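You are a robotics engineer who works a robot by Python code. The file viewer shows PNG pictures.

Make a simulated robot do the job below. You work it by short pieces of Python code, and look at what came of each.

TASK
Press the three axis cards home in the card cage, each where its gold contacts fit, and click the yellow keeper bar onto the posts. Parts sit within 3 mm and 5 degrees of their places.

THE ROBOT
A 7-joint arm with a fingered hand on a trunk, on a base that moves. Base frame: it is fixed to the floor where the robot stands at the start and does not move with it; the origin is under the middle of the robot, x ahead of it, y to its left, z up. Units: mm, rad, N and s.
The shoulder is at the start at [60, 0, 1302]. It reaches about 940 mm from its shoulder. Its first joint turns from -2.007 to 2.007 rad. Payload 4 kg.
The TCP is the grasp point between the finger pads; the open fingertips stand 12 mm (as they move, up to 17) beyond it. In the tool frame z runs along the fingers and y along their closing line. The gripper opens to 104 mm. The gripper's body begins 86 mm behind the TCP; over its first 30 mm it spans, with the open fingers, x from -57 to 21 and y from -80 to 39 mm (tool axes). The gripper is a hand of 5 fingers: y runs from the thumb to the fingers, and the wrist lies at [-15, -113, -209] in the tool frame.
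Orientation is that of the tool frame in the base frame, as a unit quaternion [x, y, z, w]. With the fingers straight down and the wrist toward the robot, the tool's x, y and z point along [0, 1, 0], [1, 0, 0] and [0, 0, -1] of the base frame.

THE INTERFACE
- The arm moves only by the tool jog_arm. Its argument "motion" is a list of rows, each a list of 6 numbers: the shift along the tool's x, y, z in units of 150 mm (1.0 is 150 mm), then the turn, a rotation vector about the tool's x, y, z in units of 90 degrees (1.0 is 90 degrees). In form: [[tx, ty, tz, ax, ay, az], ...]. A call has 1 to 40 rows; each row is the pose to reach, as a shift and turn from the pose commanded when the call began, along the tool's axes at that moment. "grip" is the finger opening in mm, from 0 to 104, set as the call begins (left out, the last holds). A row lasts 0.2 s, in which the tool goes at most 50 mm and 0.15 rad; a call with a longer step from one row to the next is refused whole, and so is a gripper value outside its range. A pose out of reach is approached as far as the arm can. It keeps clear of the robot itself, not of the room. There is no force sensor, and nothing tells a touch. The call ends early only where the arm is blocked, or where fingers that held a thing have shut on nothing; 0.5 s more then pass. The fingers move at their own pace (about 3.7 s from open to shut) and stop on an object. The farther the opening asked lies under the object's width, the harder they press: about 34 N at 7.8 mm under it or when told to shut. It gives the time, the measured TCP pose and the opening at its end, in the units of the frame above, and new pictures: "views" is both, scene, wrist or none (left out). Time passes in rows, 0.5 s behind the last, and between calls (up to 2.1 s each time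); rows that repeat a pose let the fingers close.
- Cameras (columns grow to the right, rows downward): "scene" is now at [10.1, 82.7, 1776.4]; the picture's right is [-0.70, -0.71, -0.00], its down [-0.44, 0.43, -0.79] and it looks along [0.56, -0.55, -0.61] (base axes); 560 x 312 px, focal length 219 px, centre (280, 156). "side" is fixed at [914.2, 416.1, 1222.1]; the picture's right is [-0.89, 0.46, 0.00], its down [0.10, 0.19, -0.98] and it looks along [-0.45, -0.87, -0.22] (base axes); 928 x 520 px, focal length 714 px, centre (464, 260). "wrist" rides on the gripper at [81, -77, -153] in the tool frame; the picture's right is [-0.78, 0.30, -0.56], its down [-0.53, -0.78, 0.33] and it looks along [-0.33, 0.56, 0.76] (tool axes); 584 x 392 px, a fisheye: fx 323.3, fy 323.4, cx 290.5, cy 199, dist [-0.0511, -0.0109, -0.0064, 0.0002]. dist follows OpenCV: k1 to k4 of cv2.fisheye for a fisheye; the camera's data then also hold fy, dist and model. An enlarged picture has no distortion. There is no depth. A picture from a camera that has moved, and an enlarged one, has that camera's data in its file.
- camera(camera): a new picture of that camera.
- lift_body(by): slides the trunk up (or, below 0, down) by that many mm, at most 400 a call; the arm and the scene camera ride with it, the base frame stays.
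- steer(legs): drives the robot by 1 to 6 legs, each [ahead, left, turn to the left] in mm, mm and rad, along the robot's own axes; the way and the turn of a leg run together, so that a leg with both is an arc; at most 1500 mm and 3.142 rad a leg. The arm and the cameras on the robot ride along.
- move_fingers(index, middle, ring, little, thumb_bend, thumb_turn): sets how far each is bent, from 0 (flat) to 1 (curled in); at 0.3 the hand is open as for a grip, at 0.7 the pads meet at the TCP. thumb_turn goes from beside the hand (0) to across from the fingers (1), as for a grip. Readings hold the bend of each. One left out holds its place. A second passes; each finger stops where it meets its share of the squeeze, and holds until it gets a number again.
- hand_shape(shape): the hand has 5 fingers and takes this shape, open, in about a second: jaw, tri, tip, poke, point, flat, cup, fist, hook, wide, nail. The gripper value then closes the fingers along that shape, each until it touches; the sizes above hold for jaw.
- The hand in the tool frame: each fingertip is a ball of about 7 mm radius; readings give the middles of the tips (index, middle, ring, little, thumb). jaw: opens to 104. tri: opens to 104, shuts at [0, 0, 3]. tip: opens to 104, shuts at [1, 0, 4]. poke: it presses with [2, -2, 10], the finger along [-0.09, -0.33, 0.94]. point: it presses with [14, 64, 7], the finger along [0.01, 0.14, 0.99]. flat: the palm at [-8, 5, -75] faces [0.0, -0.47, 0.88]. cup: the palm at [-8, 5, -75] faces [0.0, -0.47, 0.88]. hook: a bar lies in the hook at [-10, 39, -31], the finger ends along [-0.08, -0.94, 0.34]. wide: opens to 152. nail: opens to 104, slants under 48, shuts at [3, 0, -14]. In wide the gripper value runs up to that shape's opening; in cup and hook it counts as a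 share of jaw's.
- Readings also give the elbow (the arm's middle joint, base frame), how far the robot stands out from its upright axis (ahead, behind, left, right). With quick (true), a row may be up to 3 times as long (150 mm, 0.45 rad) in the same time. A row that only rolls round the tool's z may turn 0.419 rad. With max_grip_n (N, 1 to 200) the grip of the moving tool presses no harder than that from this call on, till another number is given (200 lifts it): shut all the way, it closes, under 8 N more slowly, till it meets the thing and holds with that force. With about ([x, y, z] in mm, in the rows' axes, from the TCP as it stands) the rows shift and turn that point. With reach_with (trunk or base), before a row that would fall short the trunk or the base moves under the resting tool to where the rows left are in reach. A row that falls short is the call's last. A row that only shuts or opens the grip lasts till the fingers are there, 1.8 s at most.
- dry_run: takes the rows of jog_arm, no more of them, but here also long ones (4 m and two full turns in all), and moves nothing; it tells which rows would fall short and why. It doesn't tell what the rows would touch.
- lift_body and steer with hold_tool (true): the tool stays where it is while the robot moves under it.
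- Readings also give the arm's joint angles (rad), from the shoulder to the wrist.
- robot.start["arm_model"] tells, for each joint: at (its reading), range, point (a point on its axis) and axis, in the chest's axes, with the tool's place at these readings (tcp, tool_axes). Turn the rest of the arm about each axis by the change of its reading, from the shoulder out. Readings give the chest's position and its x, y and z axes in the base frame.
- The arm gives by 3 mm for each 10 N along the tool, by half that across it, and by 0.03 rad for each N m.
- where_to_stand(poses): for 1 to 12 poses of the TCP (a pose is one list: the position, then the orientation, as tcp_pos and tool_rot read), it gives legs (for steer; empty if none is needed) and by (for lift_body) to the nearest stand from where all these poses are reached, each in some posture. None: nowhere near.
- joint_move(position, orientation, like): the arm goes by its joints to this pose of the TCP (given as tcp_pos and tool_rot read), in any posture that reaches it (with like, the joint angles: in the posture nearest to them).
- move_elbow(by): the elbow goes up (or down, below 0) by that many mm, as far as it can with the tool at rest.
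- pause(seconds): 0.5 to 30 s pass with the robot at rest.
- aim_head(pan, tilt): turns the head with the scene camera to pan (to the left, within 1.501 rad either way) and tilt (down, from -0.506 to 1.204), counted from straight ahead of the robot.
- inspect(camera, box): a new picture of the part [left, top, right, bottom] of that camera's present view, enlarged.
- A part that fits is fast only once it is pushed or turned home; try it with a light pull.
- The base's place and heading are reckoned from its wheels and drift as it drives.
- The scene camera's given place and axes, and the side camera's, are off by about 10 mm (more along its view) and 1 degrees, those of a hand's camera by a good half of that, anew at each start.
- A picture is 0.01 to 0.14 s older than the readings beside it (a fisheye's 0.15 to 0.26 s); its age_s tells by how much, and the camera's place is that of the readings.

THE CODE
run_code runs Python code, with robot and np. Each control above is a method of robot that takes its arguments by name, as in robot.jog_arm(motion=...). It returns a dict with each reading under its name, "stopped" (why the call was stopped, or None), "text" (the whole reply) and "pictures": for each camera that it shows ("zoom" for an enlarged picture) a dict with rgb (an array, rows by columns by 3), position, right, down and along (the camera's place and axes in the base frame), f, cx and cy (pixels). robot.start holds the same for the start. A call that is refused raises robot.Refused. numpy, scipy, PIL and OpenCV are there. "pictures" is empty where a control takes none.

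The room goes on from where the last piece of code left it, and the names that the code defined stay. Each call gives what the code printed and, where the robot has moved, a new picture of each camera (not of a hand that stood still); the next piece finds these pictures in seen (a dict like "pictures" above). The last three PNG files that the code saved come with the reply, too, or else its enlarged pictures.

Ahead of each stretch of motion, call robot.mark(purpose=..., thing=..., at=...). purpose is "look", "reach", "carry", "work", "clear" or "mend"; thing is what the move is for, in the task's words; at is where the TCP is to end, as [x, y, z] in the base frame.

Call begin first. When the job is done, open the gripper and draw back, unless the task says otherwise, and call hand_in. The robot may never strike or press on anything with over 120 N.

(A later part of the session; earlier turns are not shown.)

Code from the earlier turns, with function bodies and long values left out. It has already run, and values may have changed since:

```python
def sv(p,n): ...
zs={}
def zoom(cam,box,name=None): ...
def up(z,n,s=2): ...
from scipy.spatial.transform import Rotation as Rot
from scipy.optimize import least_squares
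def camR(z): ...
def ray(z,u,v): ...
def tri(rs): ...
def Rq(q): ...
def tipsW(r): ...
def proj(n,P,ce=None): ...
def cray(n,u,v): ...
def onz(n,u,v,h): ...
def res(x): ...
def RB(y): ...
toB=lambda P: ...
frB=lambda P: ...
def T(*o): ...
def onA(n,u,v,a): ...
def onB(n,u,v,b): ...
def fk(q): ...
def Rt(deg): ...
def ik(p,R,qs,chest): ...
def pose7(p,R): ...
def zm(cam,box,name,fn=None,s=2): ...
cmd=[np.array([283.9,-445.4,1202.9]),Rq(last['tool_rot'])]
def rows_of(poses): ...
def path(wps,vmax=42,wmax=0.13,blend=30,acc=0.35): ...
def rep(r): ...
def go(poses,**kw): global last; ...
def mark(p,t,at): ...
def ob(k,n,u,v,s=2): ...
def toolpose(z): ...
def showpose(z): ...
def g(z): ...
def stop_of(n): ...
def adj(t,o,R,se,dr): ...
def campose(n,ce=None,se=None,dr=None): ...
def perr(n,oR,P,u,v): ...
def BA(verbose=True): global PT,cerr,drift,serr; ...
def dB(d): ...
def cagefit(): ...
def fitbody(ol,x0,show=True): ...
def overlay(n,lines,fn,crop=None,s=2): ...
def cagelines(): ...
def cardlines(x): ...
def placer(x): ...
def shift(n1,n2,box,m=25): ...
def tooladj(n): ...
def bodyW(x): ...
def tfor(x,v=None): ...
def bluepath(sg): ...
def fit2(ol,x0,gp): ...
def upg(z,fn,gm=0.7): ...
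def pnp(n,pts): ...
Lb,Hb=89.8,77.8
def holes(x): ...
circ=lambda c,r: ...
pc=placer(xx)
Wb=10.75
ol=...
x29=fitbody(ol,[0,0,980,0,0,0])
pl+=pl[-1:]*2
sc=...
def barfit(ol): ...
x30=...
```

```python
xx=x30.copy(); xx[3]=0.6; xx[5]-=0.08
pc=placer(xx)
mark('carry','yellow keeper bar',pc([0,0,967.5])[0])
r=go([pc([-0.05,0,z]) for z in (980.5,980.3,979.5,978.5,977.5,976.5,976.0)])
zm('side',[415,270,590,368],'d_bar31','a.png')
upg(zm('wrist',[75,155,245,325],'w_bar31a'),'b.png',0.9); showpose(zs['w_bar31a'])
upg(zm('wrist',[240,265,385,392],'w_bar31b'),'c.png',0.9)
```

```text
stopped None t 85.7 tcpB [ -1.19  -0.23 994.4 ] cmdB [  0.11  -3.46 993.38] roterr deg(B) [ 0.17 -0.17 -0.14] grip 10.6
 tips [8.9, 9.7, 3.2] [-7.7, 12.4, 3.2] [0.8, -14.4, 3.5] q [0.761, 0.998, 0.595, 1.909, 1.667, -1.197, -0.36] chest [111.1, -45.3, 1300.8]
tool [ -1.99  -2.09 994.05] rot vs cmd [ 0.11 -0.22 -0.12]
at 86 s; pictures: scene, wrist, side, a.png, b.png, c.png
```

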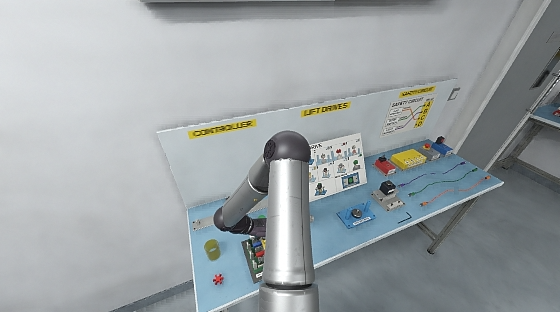

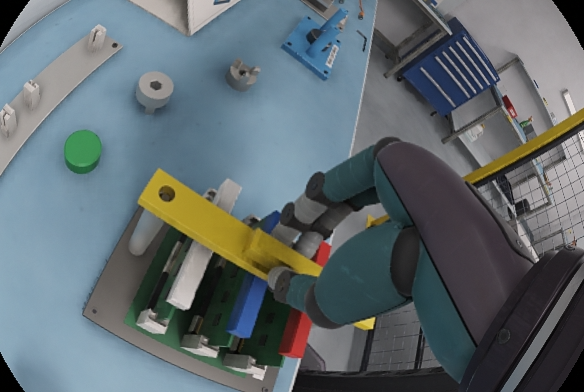

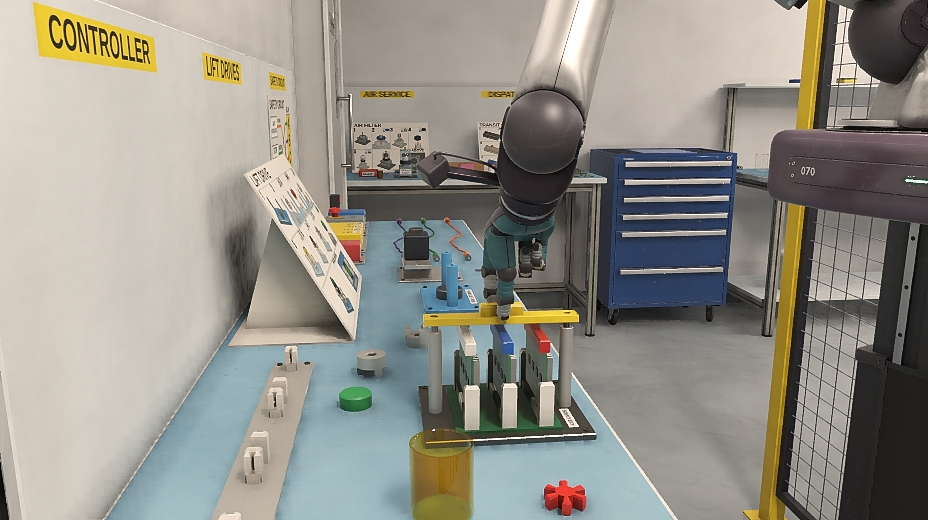

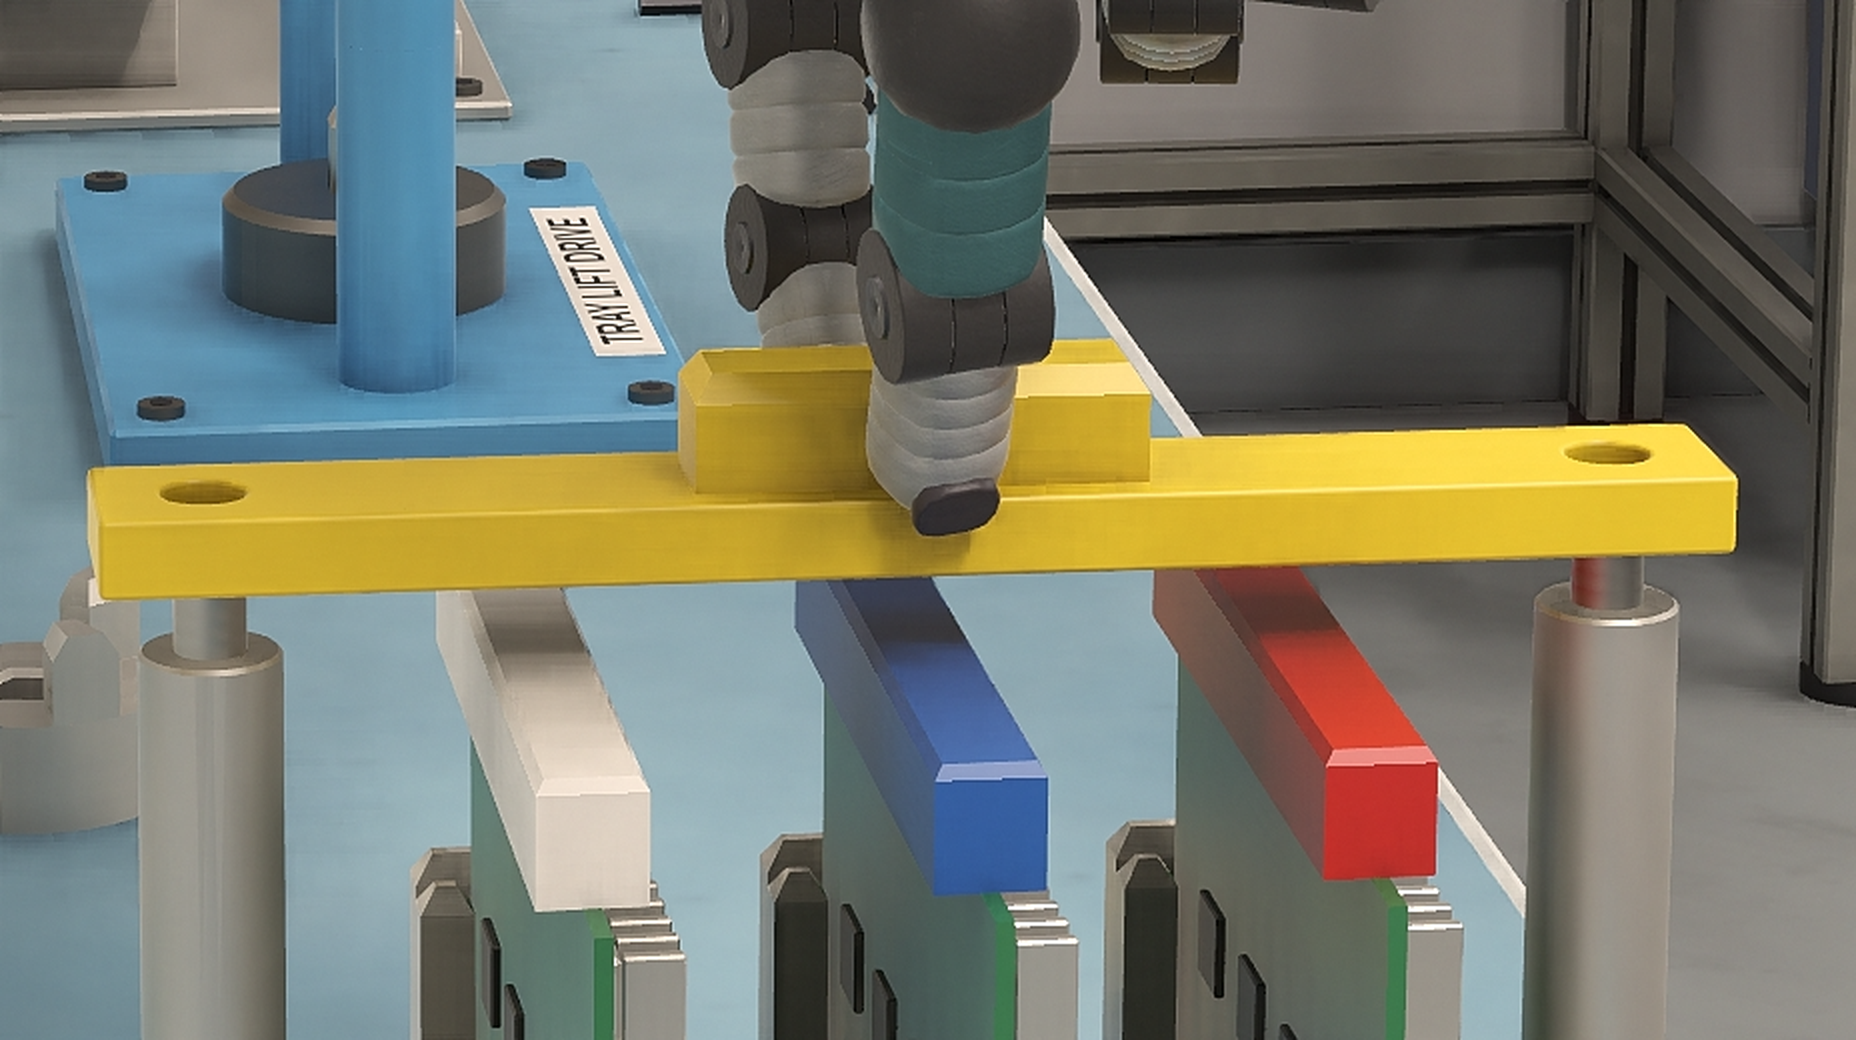

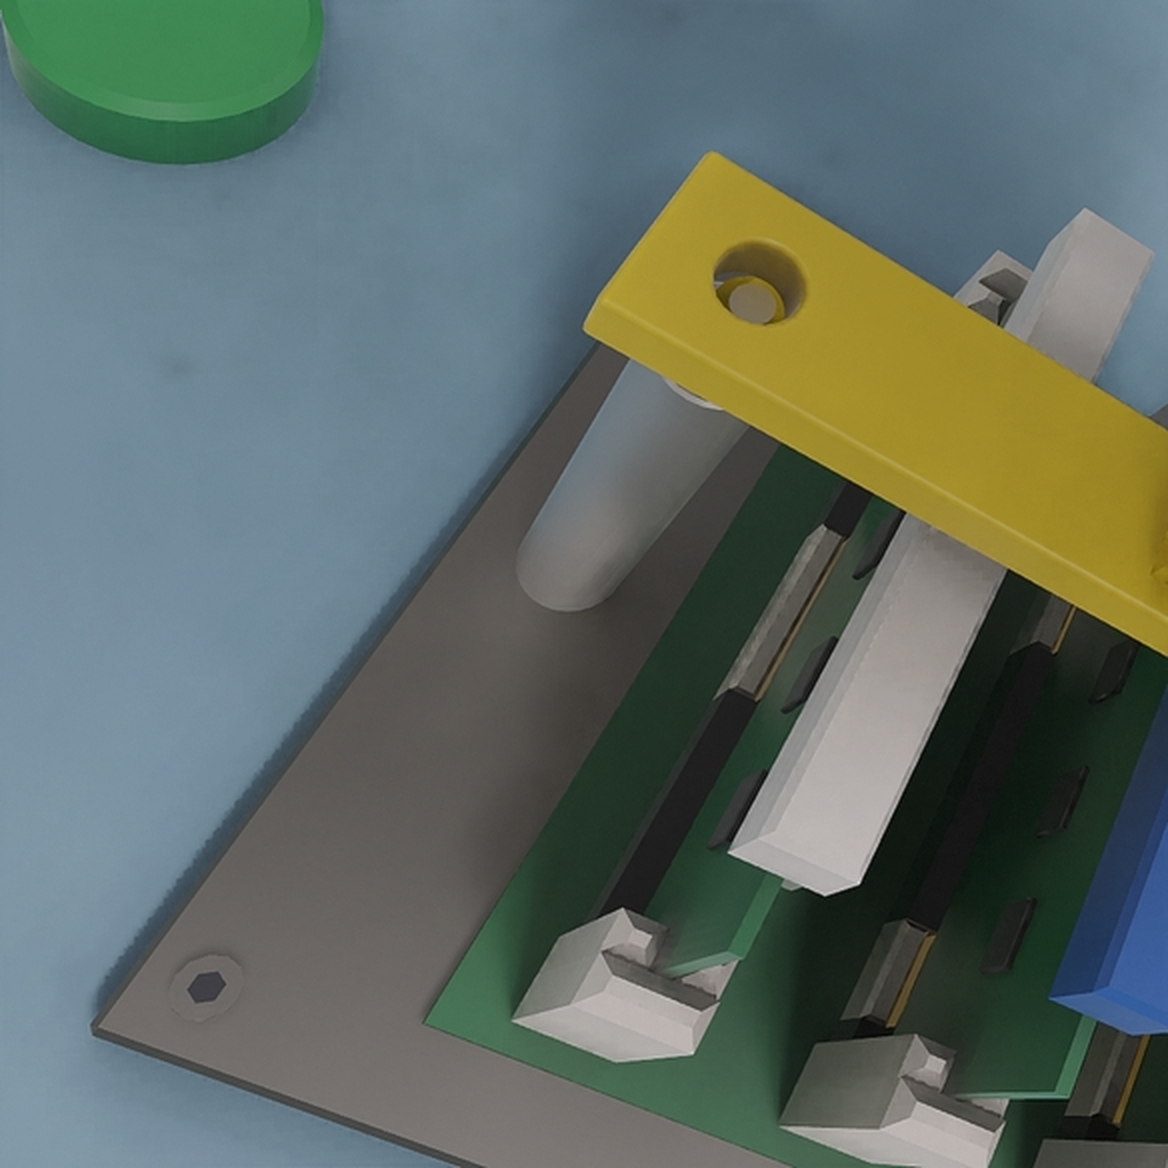

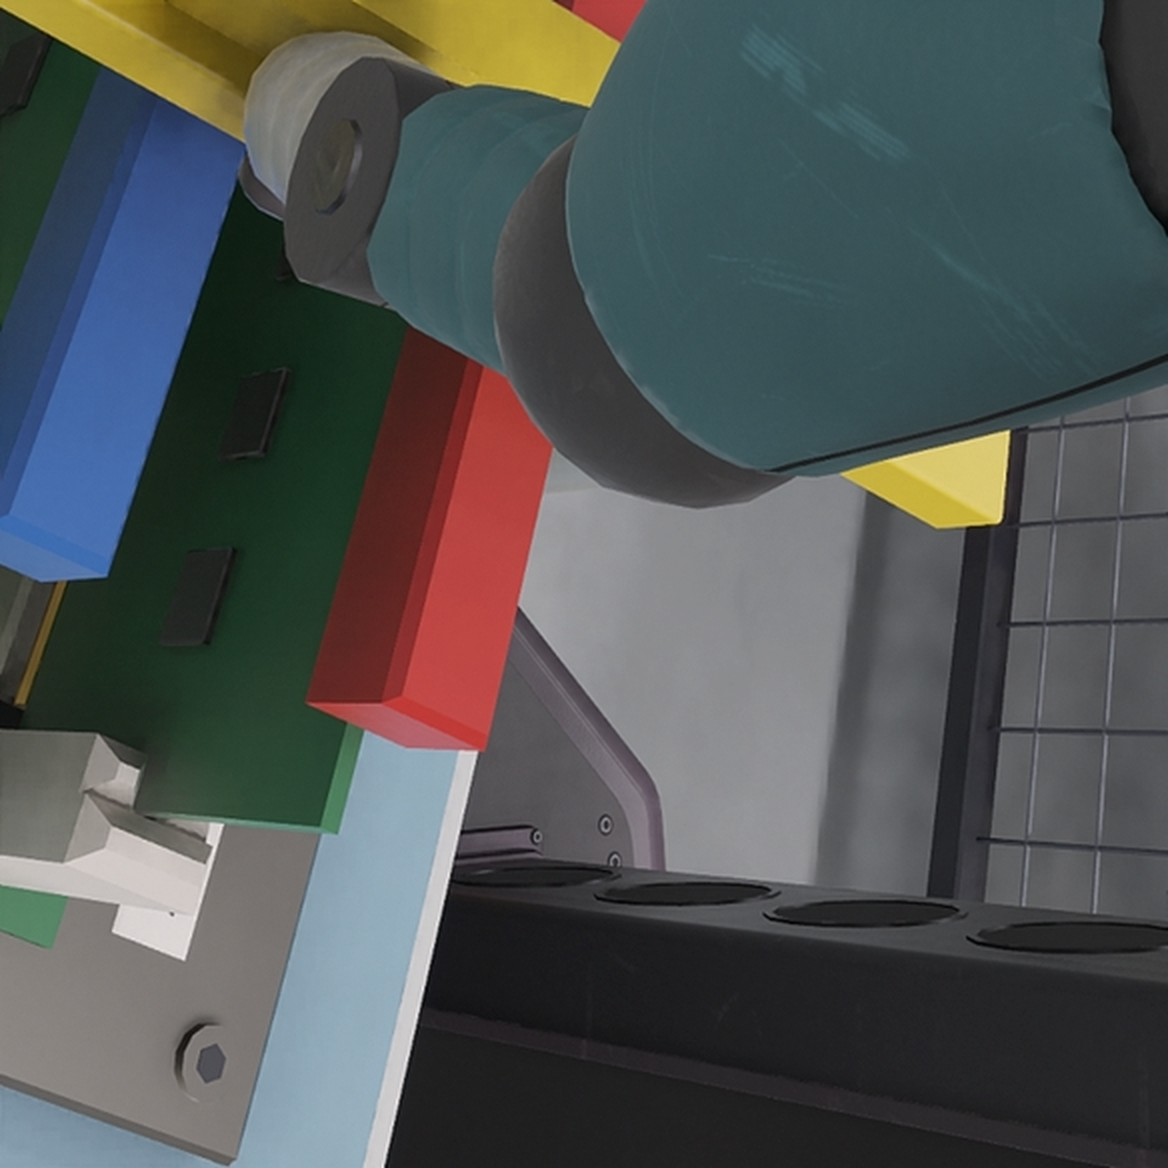

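```python
mark('work','yellow keeper bar',pc([0,0,967.5])[0])
r=go(path([pc([-0.4,0,961.7],3)]),max_grip_n=24)
zm('side',[415,280,590,378],'d_bar32','a.png')
upg(zm('wrist',[75,155,245,325],'w_bar32a'),'b.png',0.9); showpose(zs['w_bar32a'])
```

```text
stopped None t 87.2 tcpB [ -1.26  -0.9  986.6 ] cmdB [ -0.24  -3.46 979.08] roterr deg(B) [-0.28 -0.25  0.1 ] grip 8.1
 tips [6.8, 10.4, 4.0] [-11.3, 11.6, 3.9] [0.3, -13.5, 2.6] q [0.75, 1.023, 0.581, 1.901, 1.648, -1.192, -0.344] chest [110.5, -44.4, 1301.5]
tool [ -0.97  -1.78 986.89] rot vs cmd [-0.11 -0.36  0.15]
at 87 s; pictures: scene, wrist, side, a.png, b.png
```

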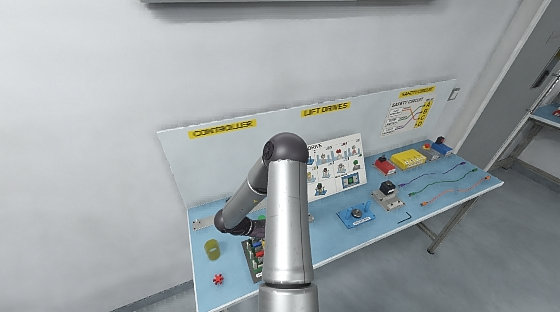

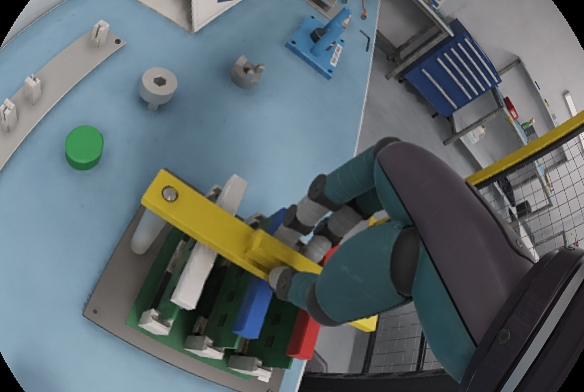

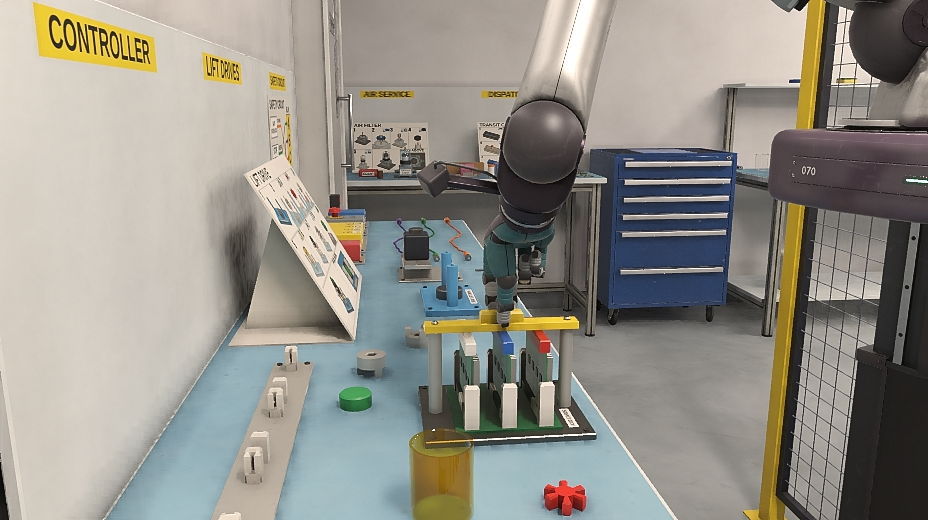

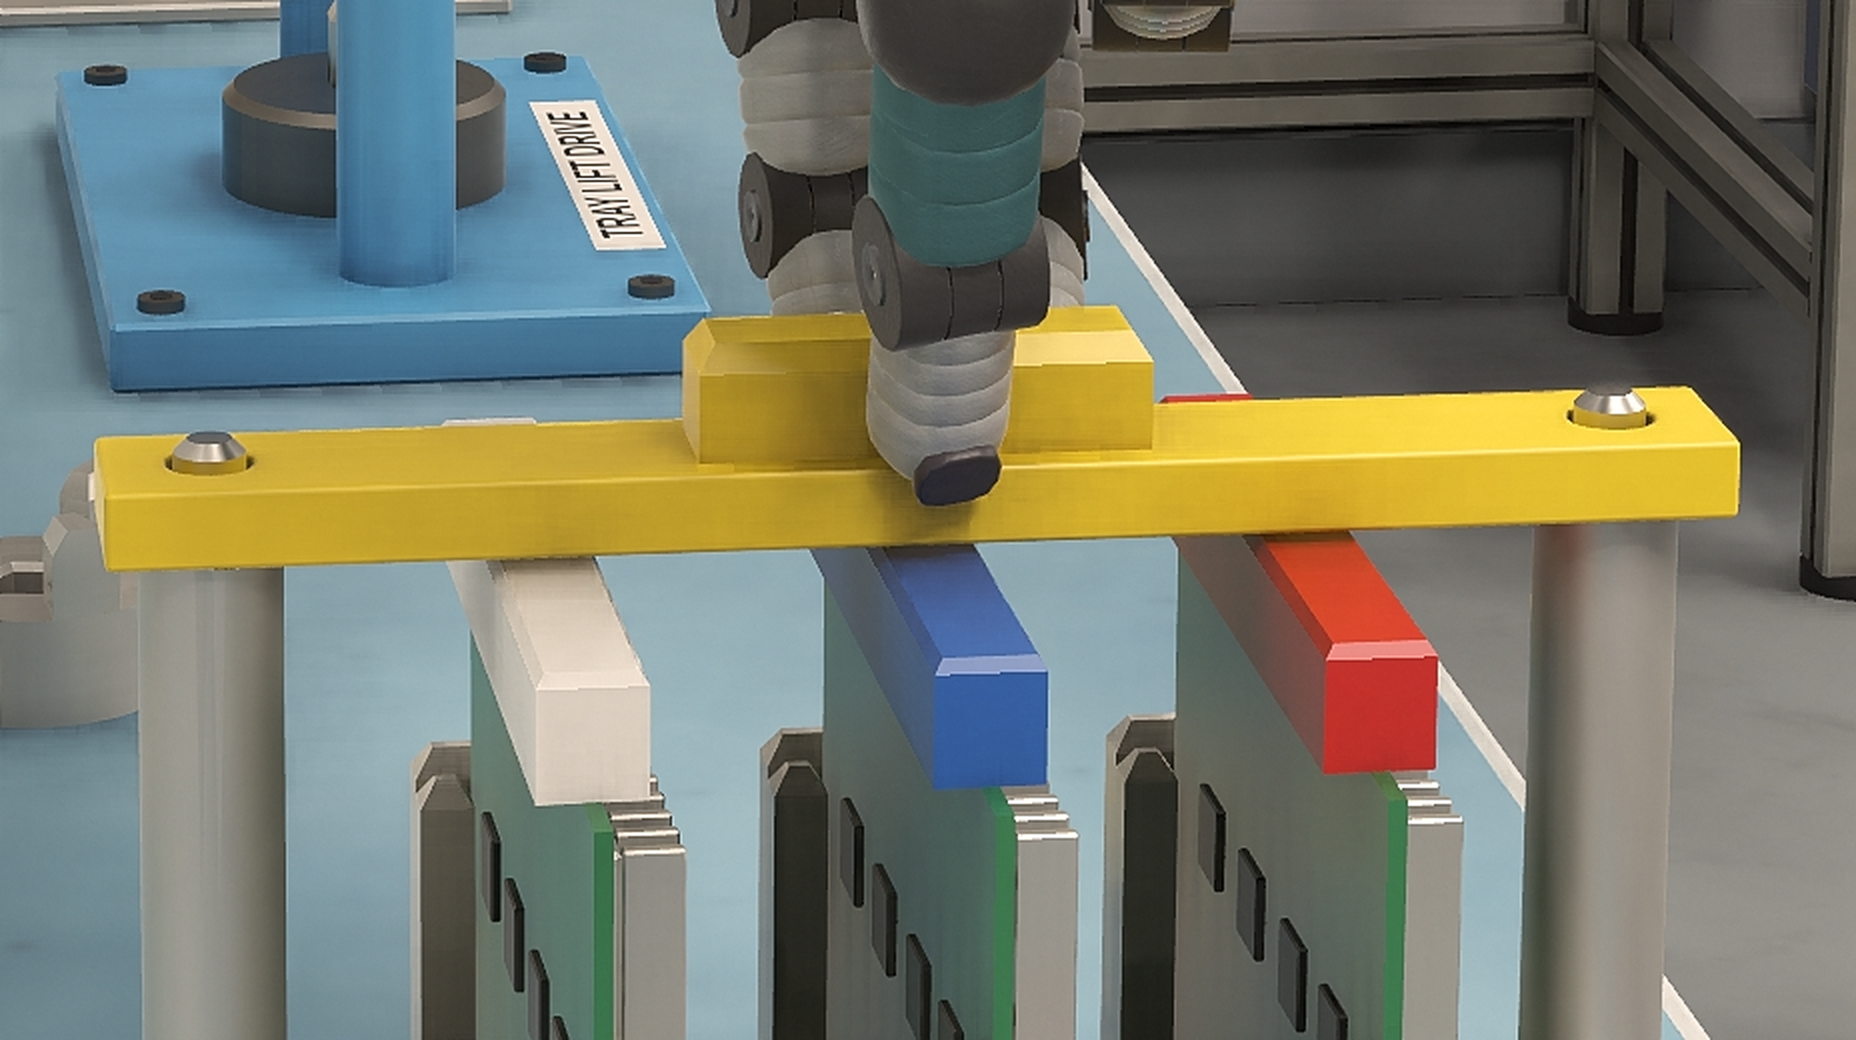

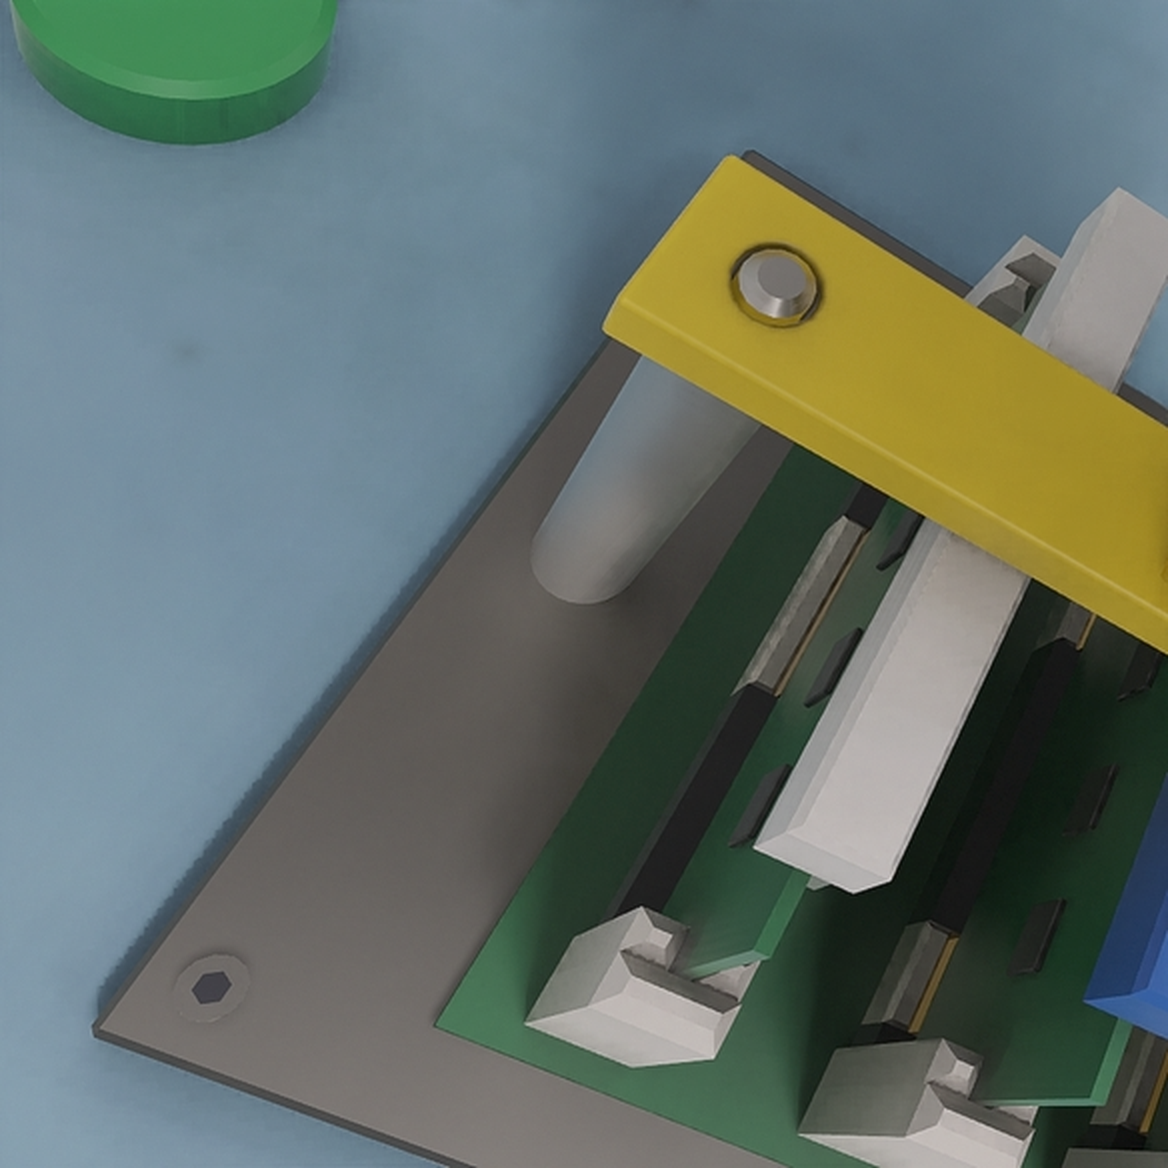

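```python
print(onB('d_bar32',106/2,571/2,10.6),onB('d_bar32',1738/2,516/2,10.6))
r=go(path([pc([-0.4,0,970.7],4)]))
zm('side',[415,280,590,378],'d_bar33','a.png')
showpose(robot.camera(camera='wrist')['pictures']['wrist'])
print('ends moved',shift('d_bar32','d_bar33',(290,440,430,600),12),shift('d_bar32','d_bar33',(1660,380,1760,510),12),'rib',shift('d_bar32','d_bar33',(690,330,850,480),12),'thumb',shift('d_bar32','d_bar33',(860,200,1040,340),12))
```

```text
[ 89.81  10.6  968.62] [-89.95  10.6  968.3 ]
stopped None t 88.2 tcpB [ -1.16  -0.86 987.1 ] cmdB [ -0.24  -3.46 988.08] roterr deg(B) [ 0.04 -0.08 -0.26] grip 7.6
 tips [6.8, 10.4, 4.0] [-8.7, 12.2, 3.8] [0.3, -13.5, 2.6] q [0.754, 1.014, 0.583, 1.906, 1.655, -1.189, -0.344] chest [112.6, -44.9, 1300.5]
tool [ -0.09  -1.95 985.74] rot vs cmd [ 0.14 -0.27 -0.13]
ends moved (array([ 0.27, -0.  ]), 0.999) (array([-0.02, -0.05]), 0.993) rib (array([ 0.05, -0.03]), 0.984) thumb (array([0.06, 0.34]), 0.937)
at 88 s; pictures: scene, wrist, side, a.png
```

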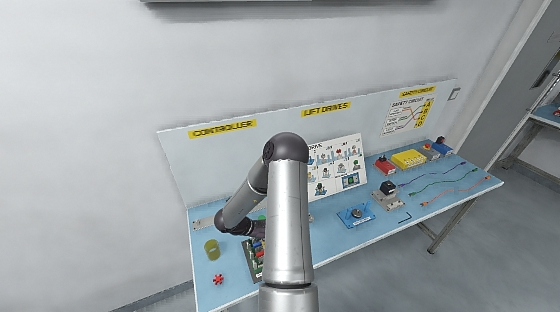

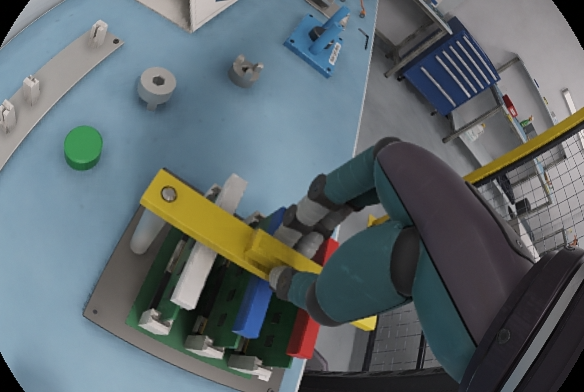

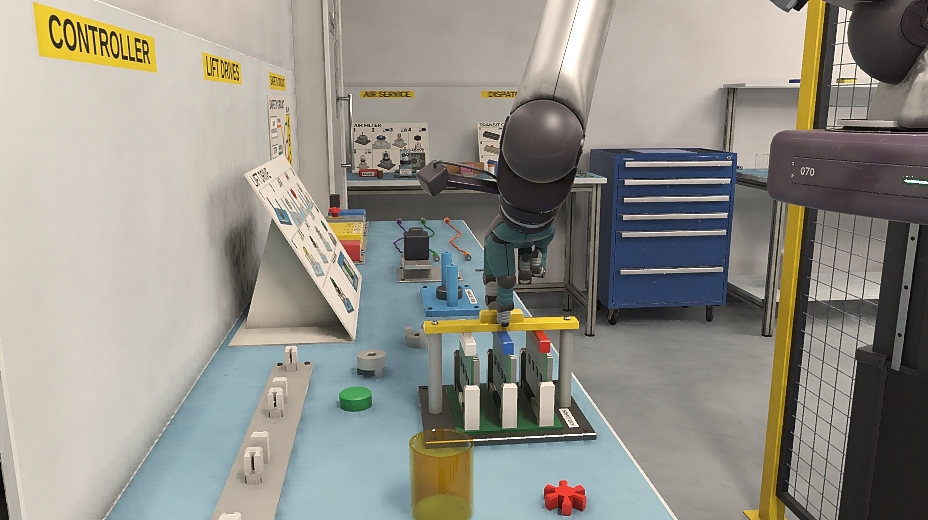

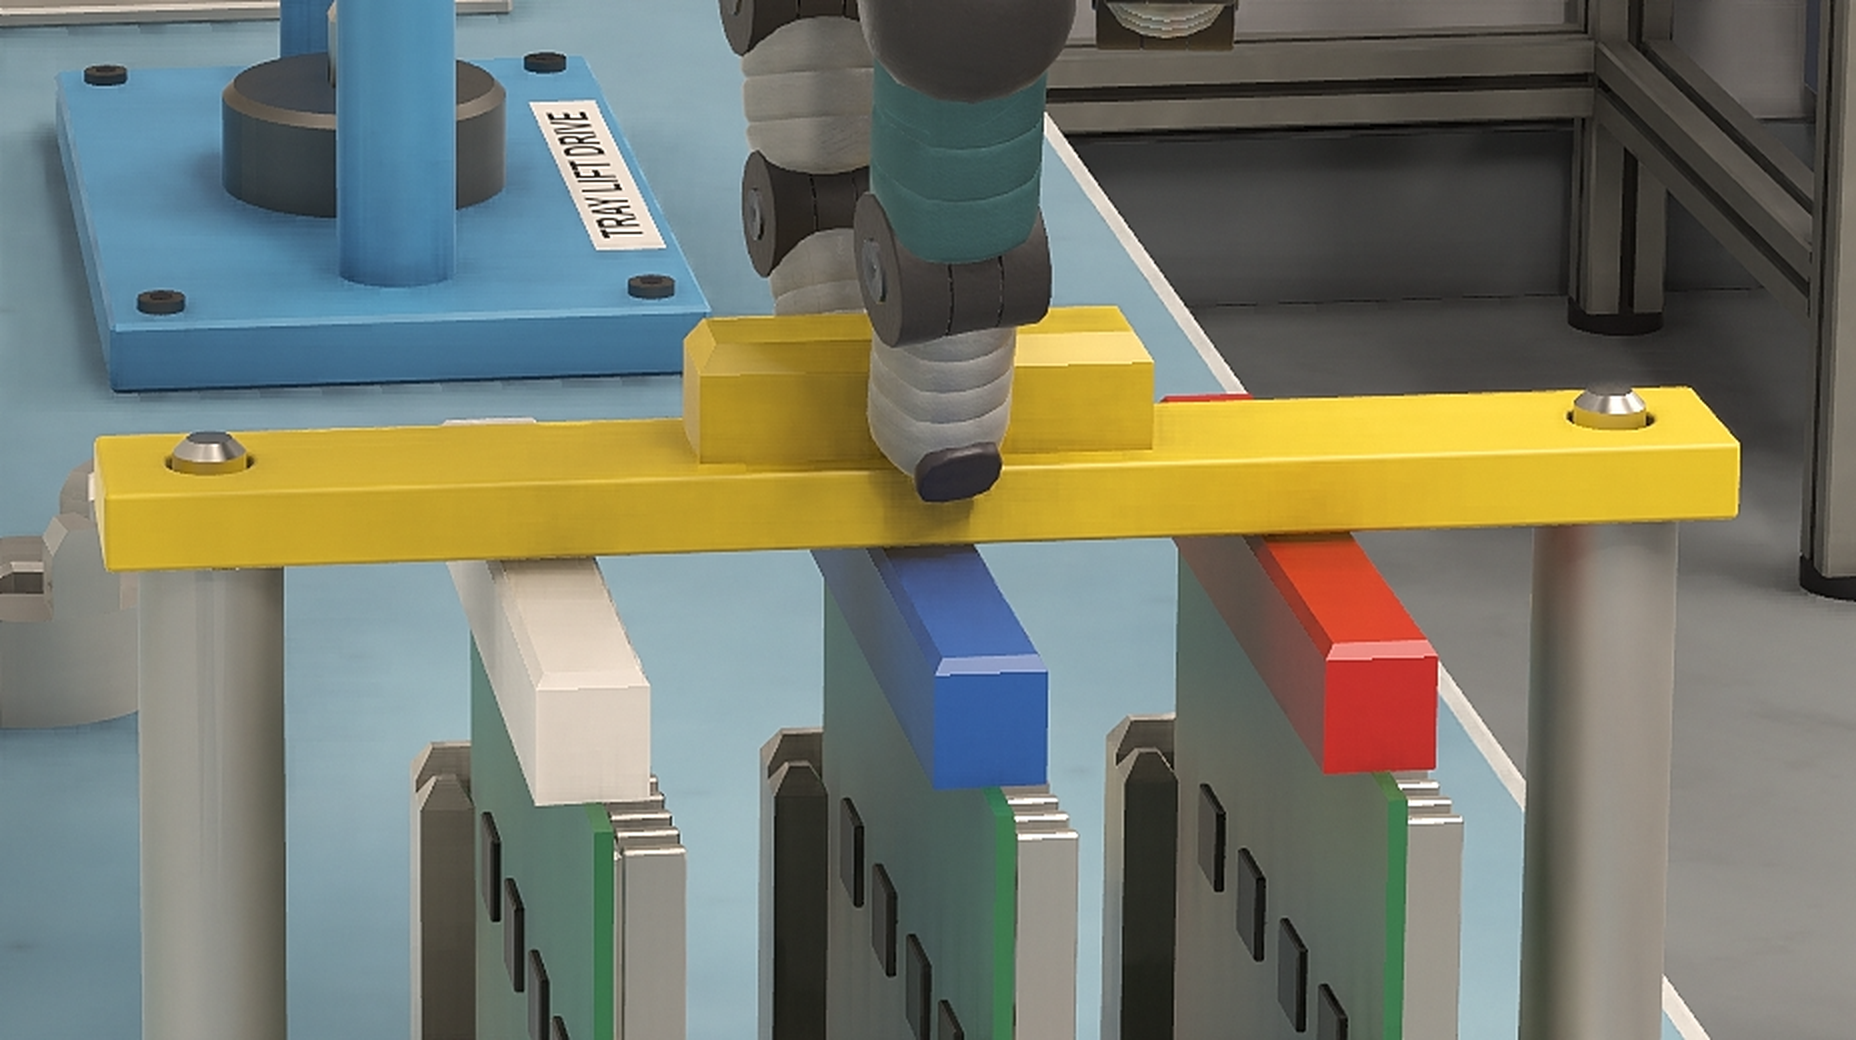

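```python
endp=frB([-50,-40,1150])
mark('clear','yellow keeper bar',endp)
r=go([(cmd[0],cmd[1])],grip=24)
r=go(path([(dB([0,0,45]),cmd[1],25),(endp,cmd[1],35)]),grip=70)
zm('side',[405,295,615,455],'d_end','a.png')
zm('side',[415,280,590,378],'d_end2')
print('bar moved',shift('d_bar33','d_end2',(1660,380,1760,510),12),shift('d_bar33','d_end2',(85,420,280,590),12))
zm('scene',[185,195,335,290],'s_end','b.png')
```

```text
stopped None t 89.5 tcpB [ -1.23  -1.53 988.8 ] cmdB [ -0.24  -3.46 988.08] roterr deg(B) [ 0.27 -0.04 -0.01] grip 24.9
 tips [9.1, 19.4, 3.4] [-8.0, 20.1, 3.5] [0.2, -20.8, 2.6] q [0.757, 1.009, 0.586, 1.909, 1.658, -1.19, -0.349] chest [111.6, -44.9, 1299.8]
stopped None t 91.9 tcpB [ -49.53  -37.12 1151.  ] cmdB [ -50.  -40. 1150.] roterr deg(B) [ 0.27 -0.04 -0.01] grip 69.4
 tips [9.6, 41.5, 4.3] [-8.7, 41.3, 3.9] [0.0, -43.1, 3.5] q [1.042, 0.482, 0.796, 2.115, 1.957, -1.185, -0.707] chest [109.9, -44.5, 1301.3]
bar moved (array([0.  , 0.01]), 0.998) (array([ 0.01, -0.01]), 0.917)
at 92 s; pictures: scene, wrist, side, a.png, b.png
```

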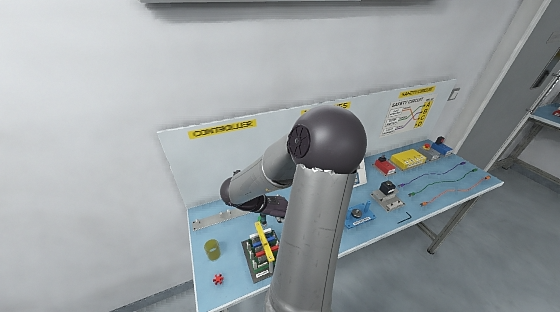

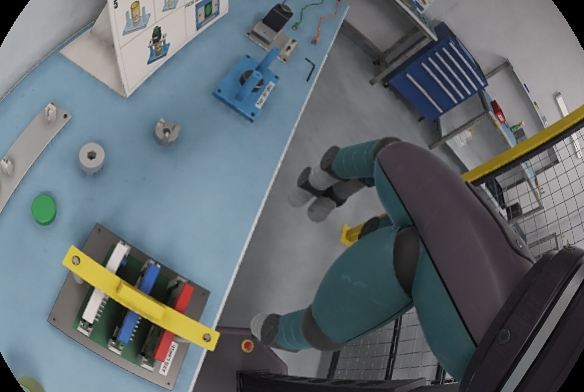

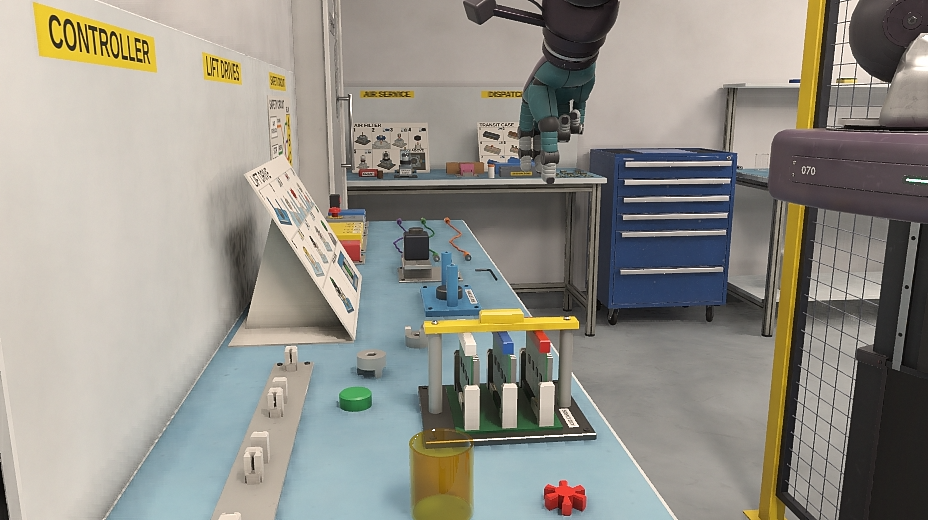

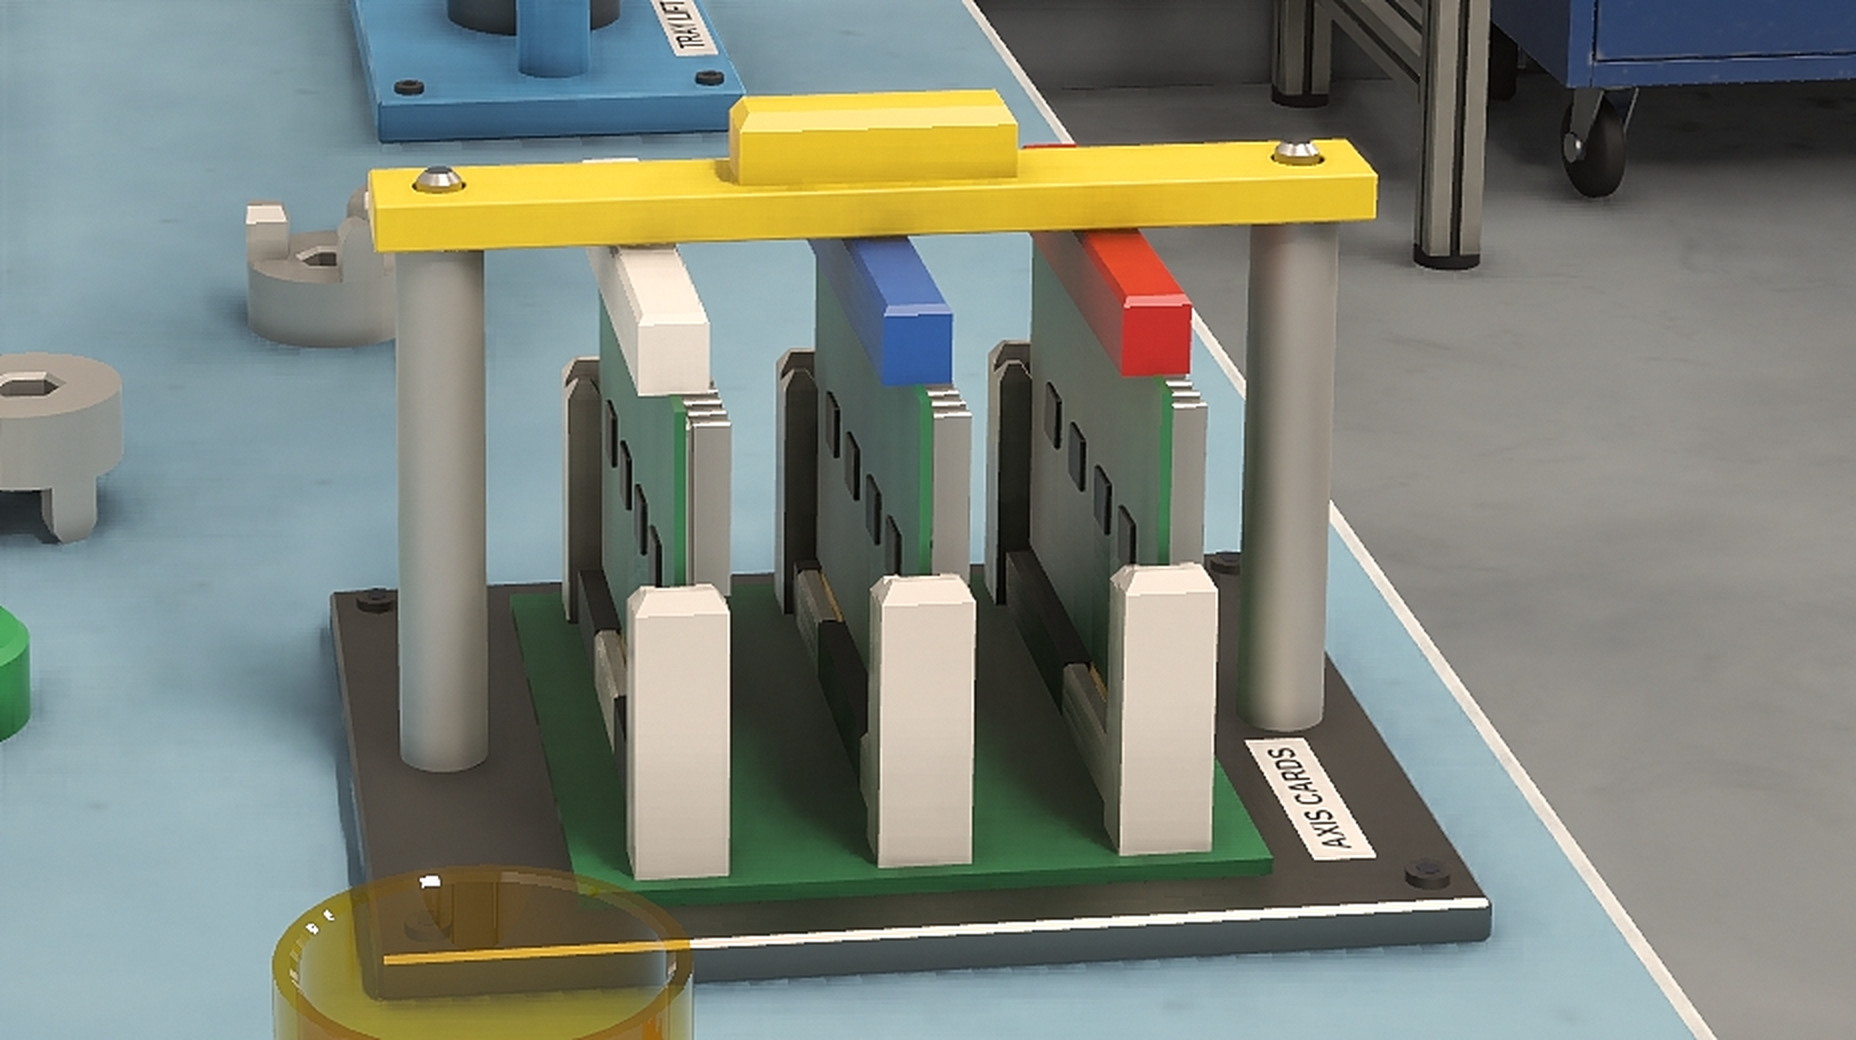

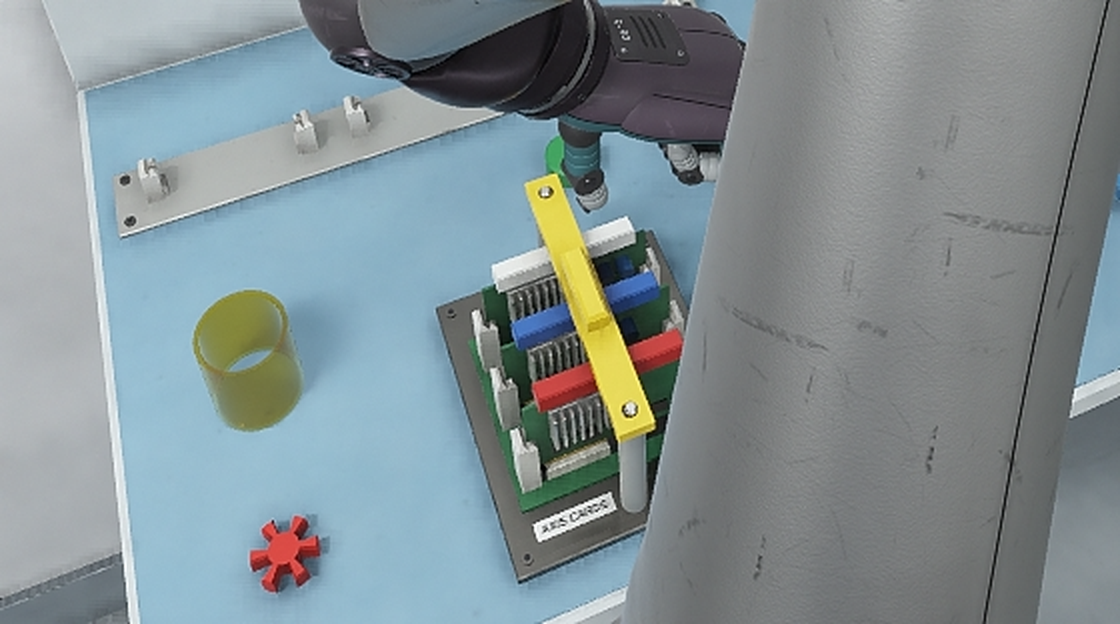

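Request:
hand_in()

```text
Handed in.
```

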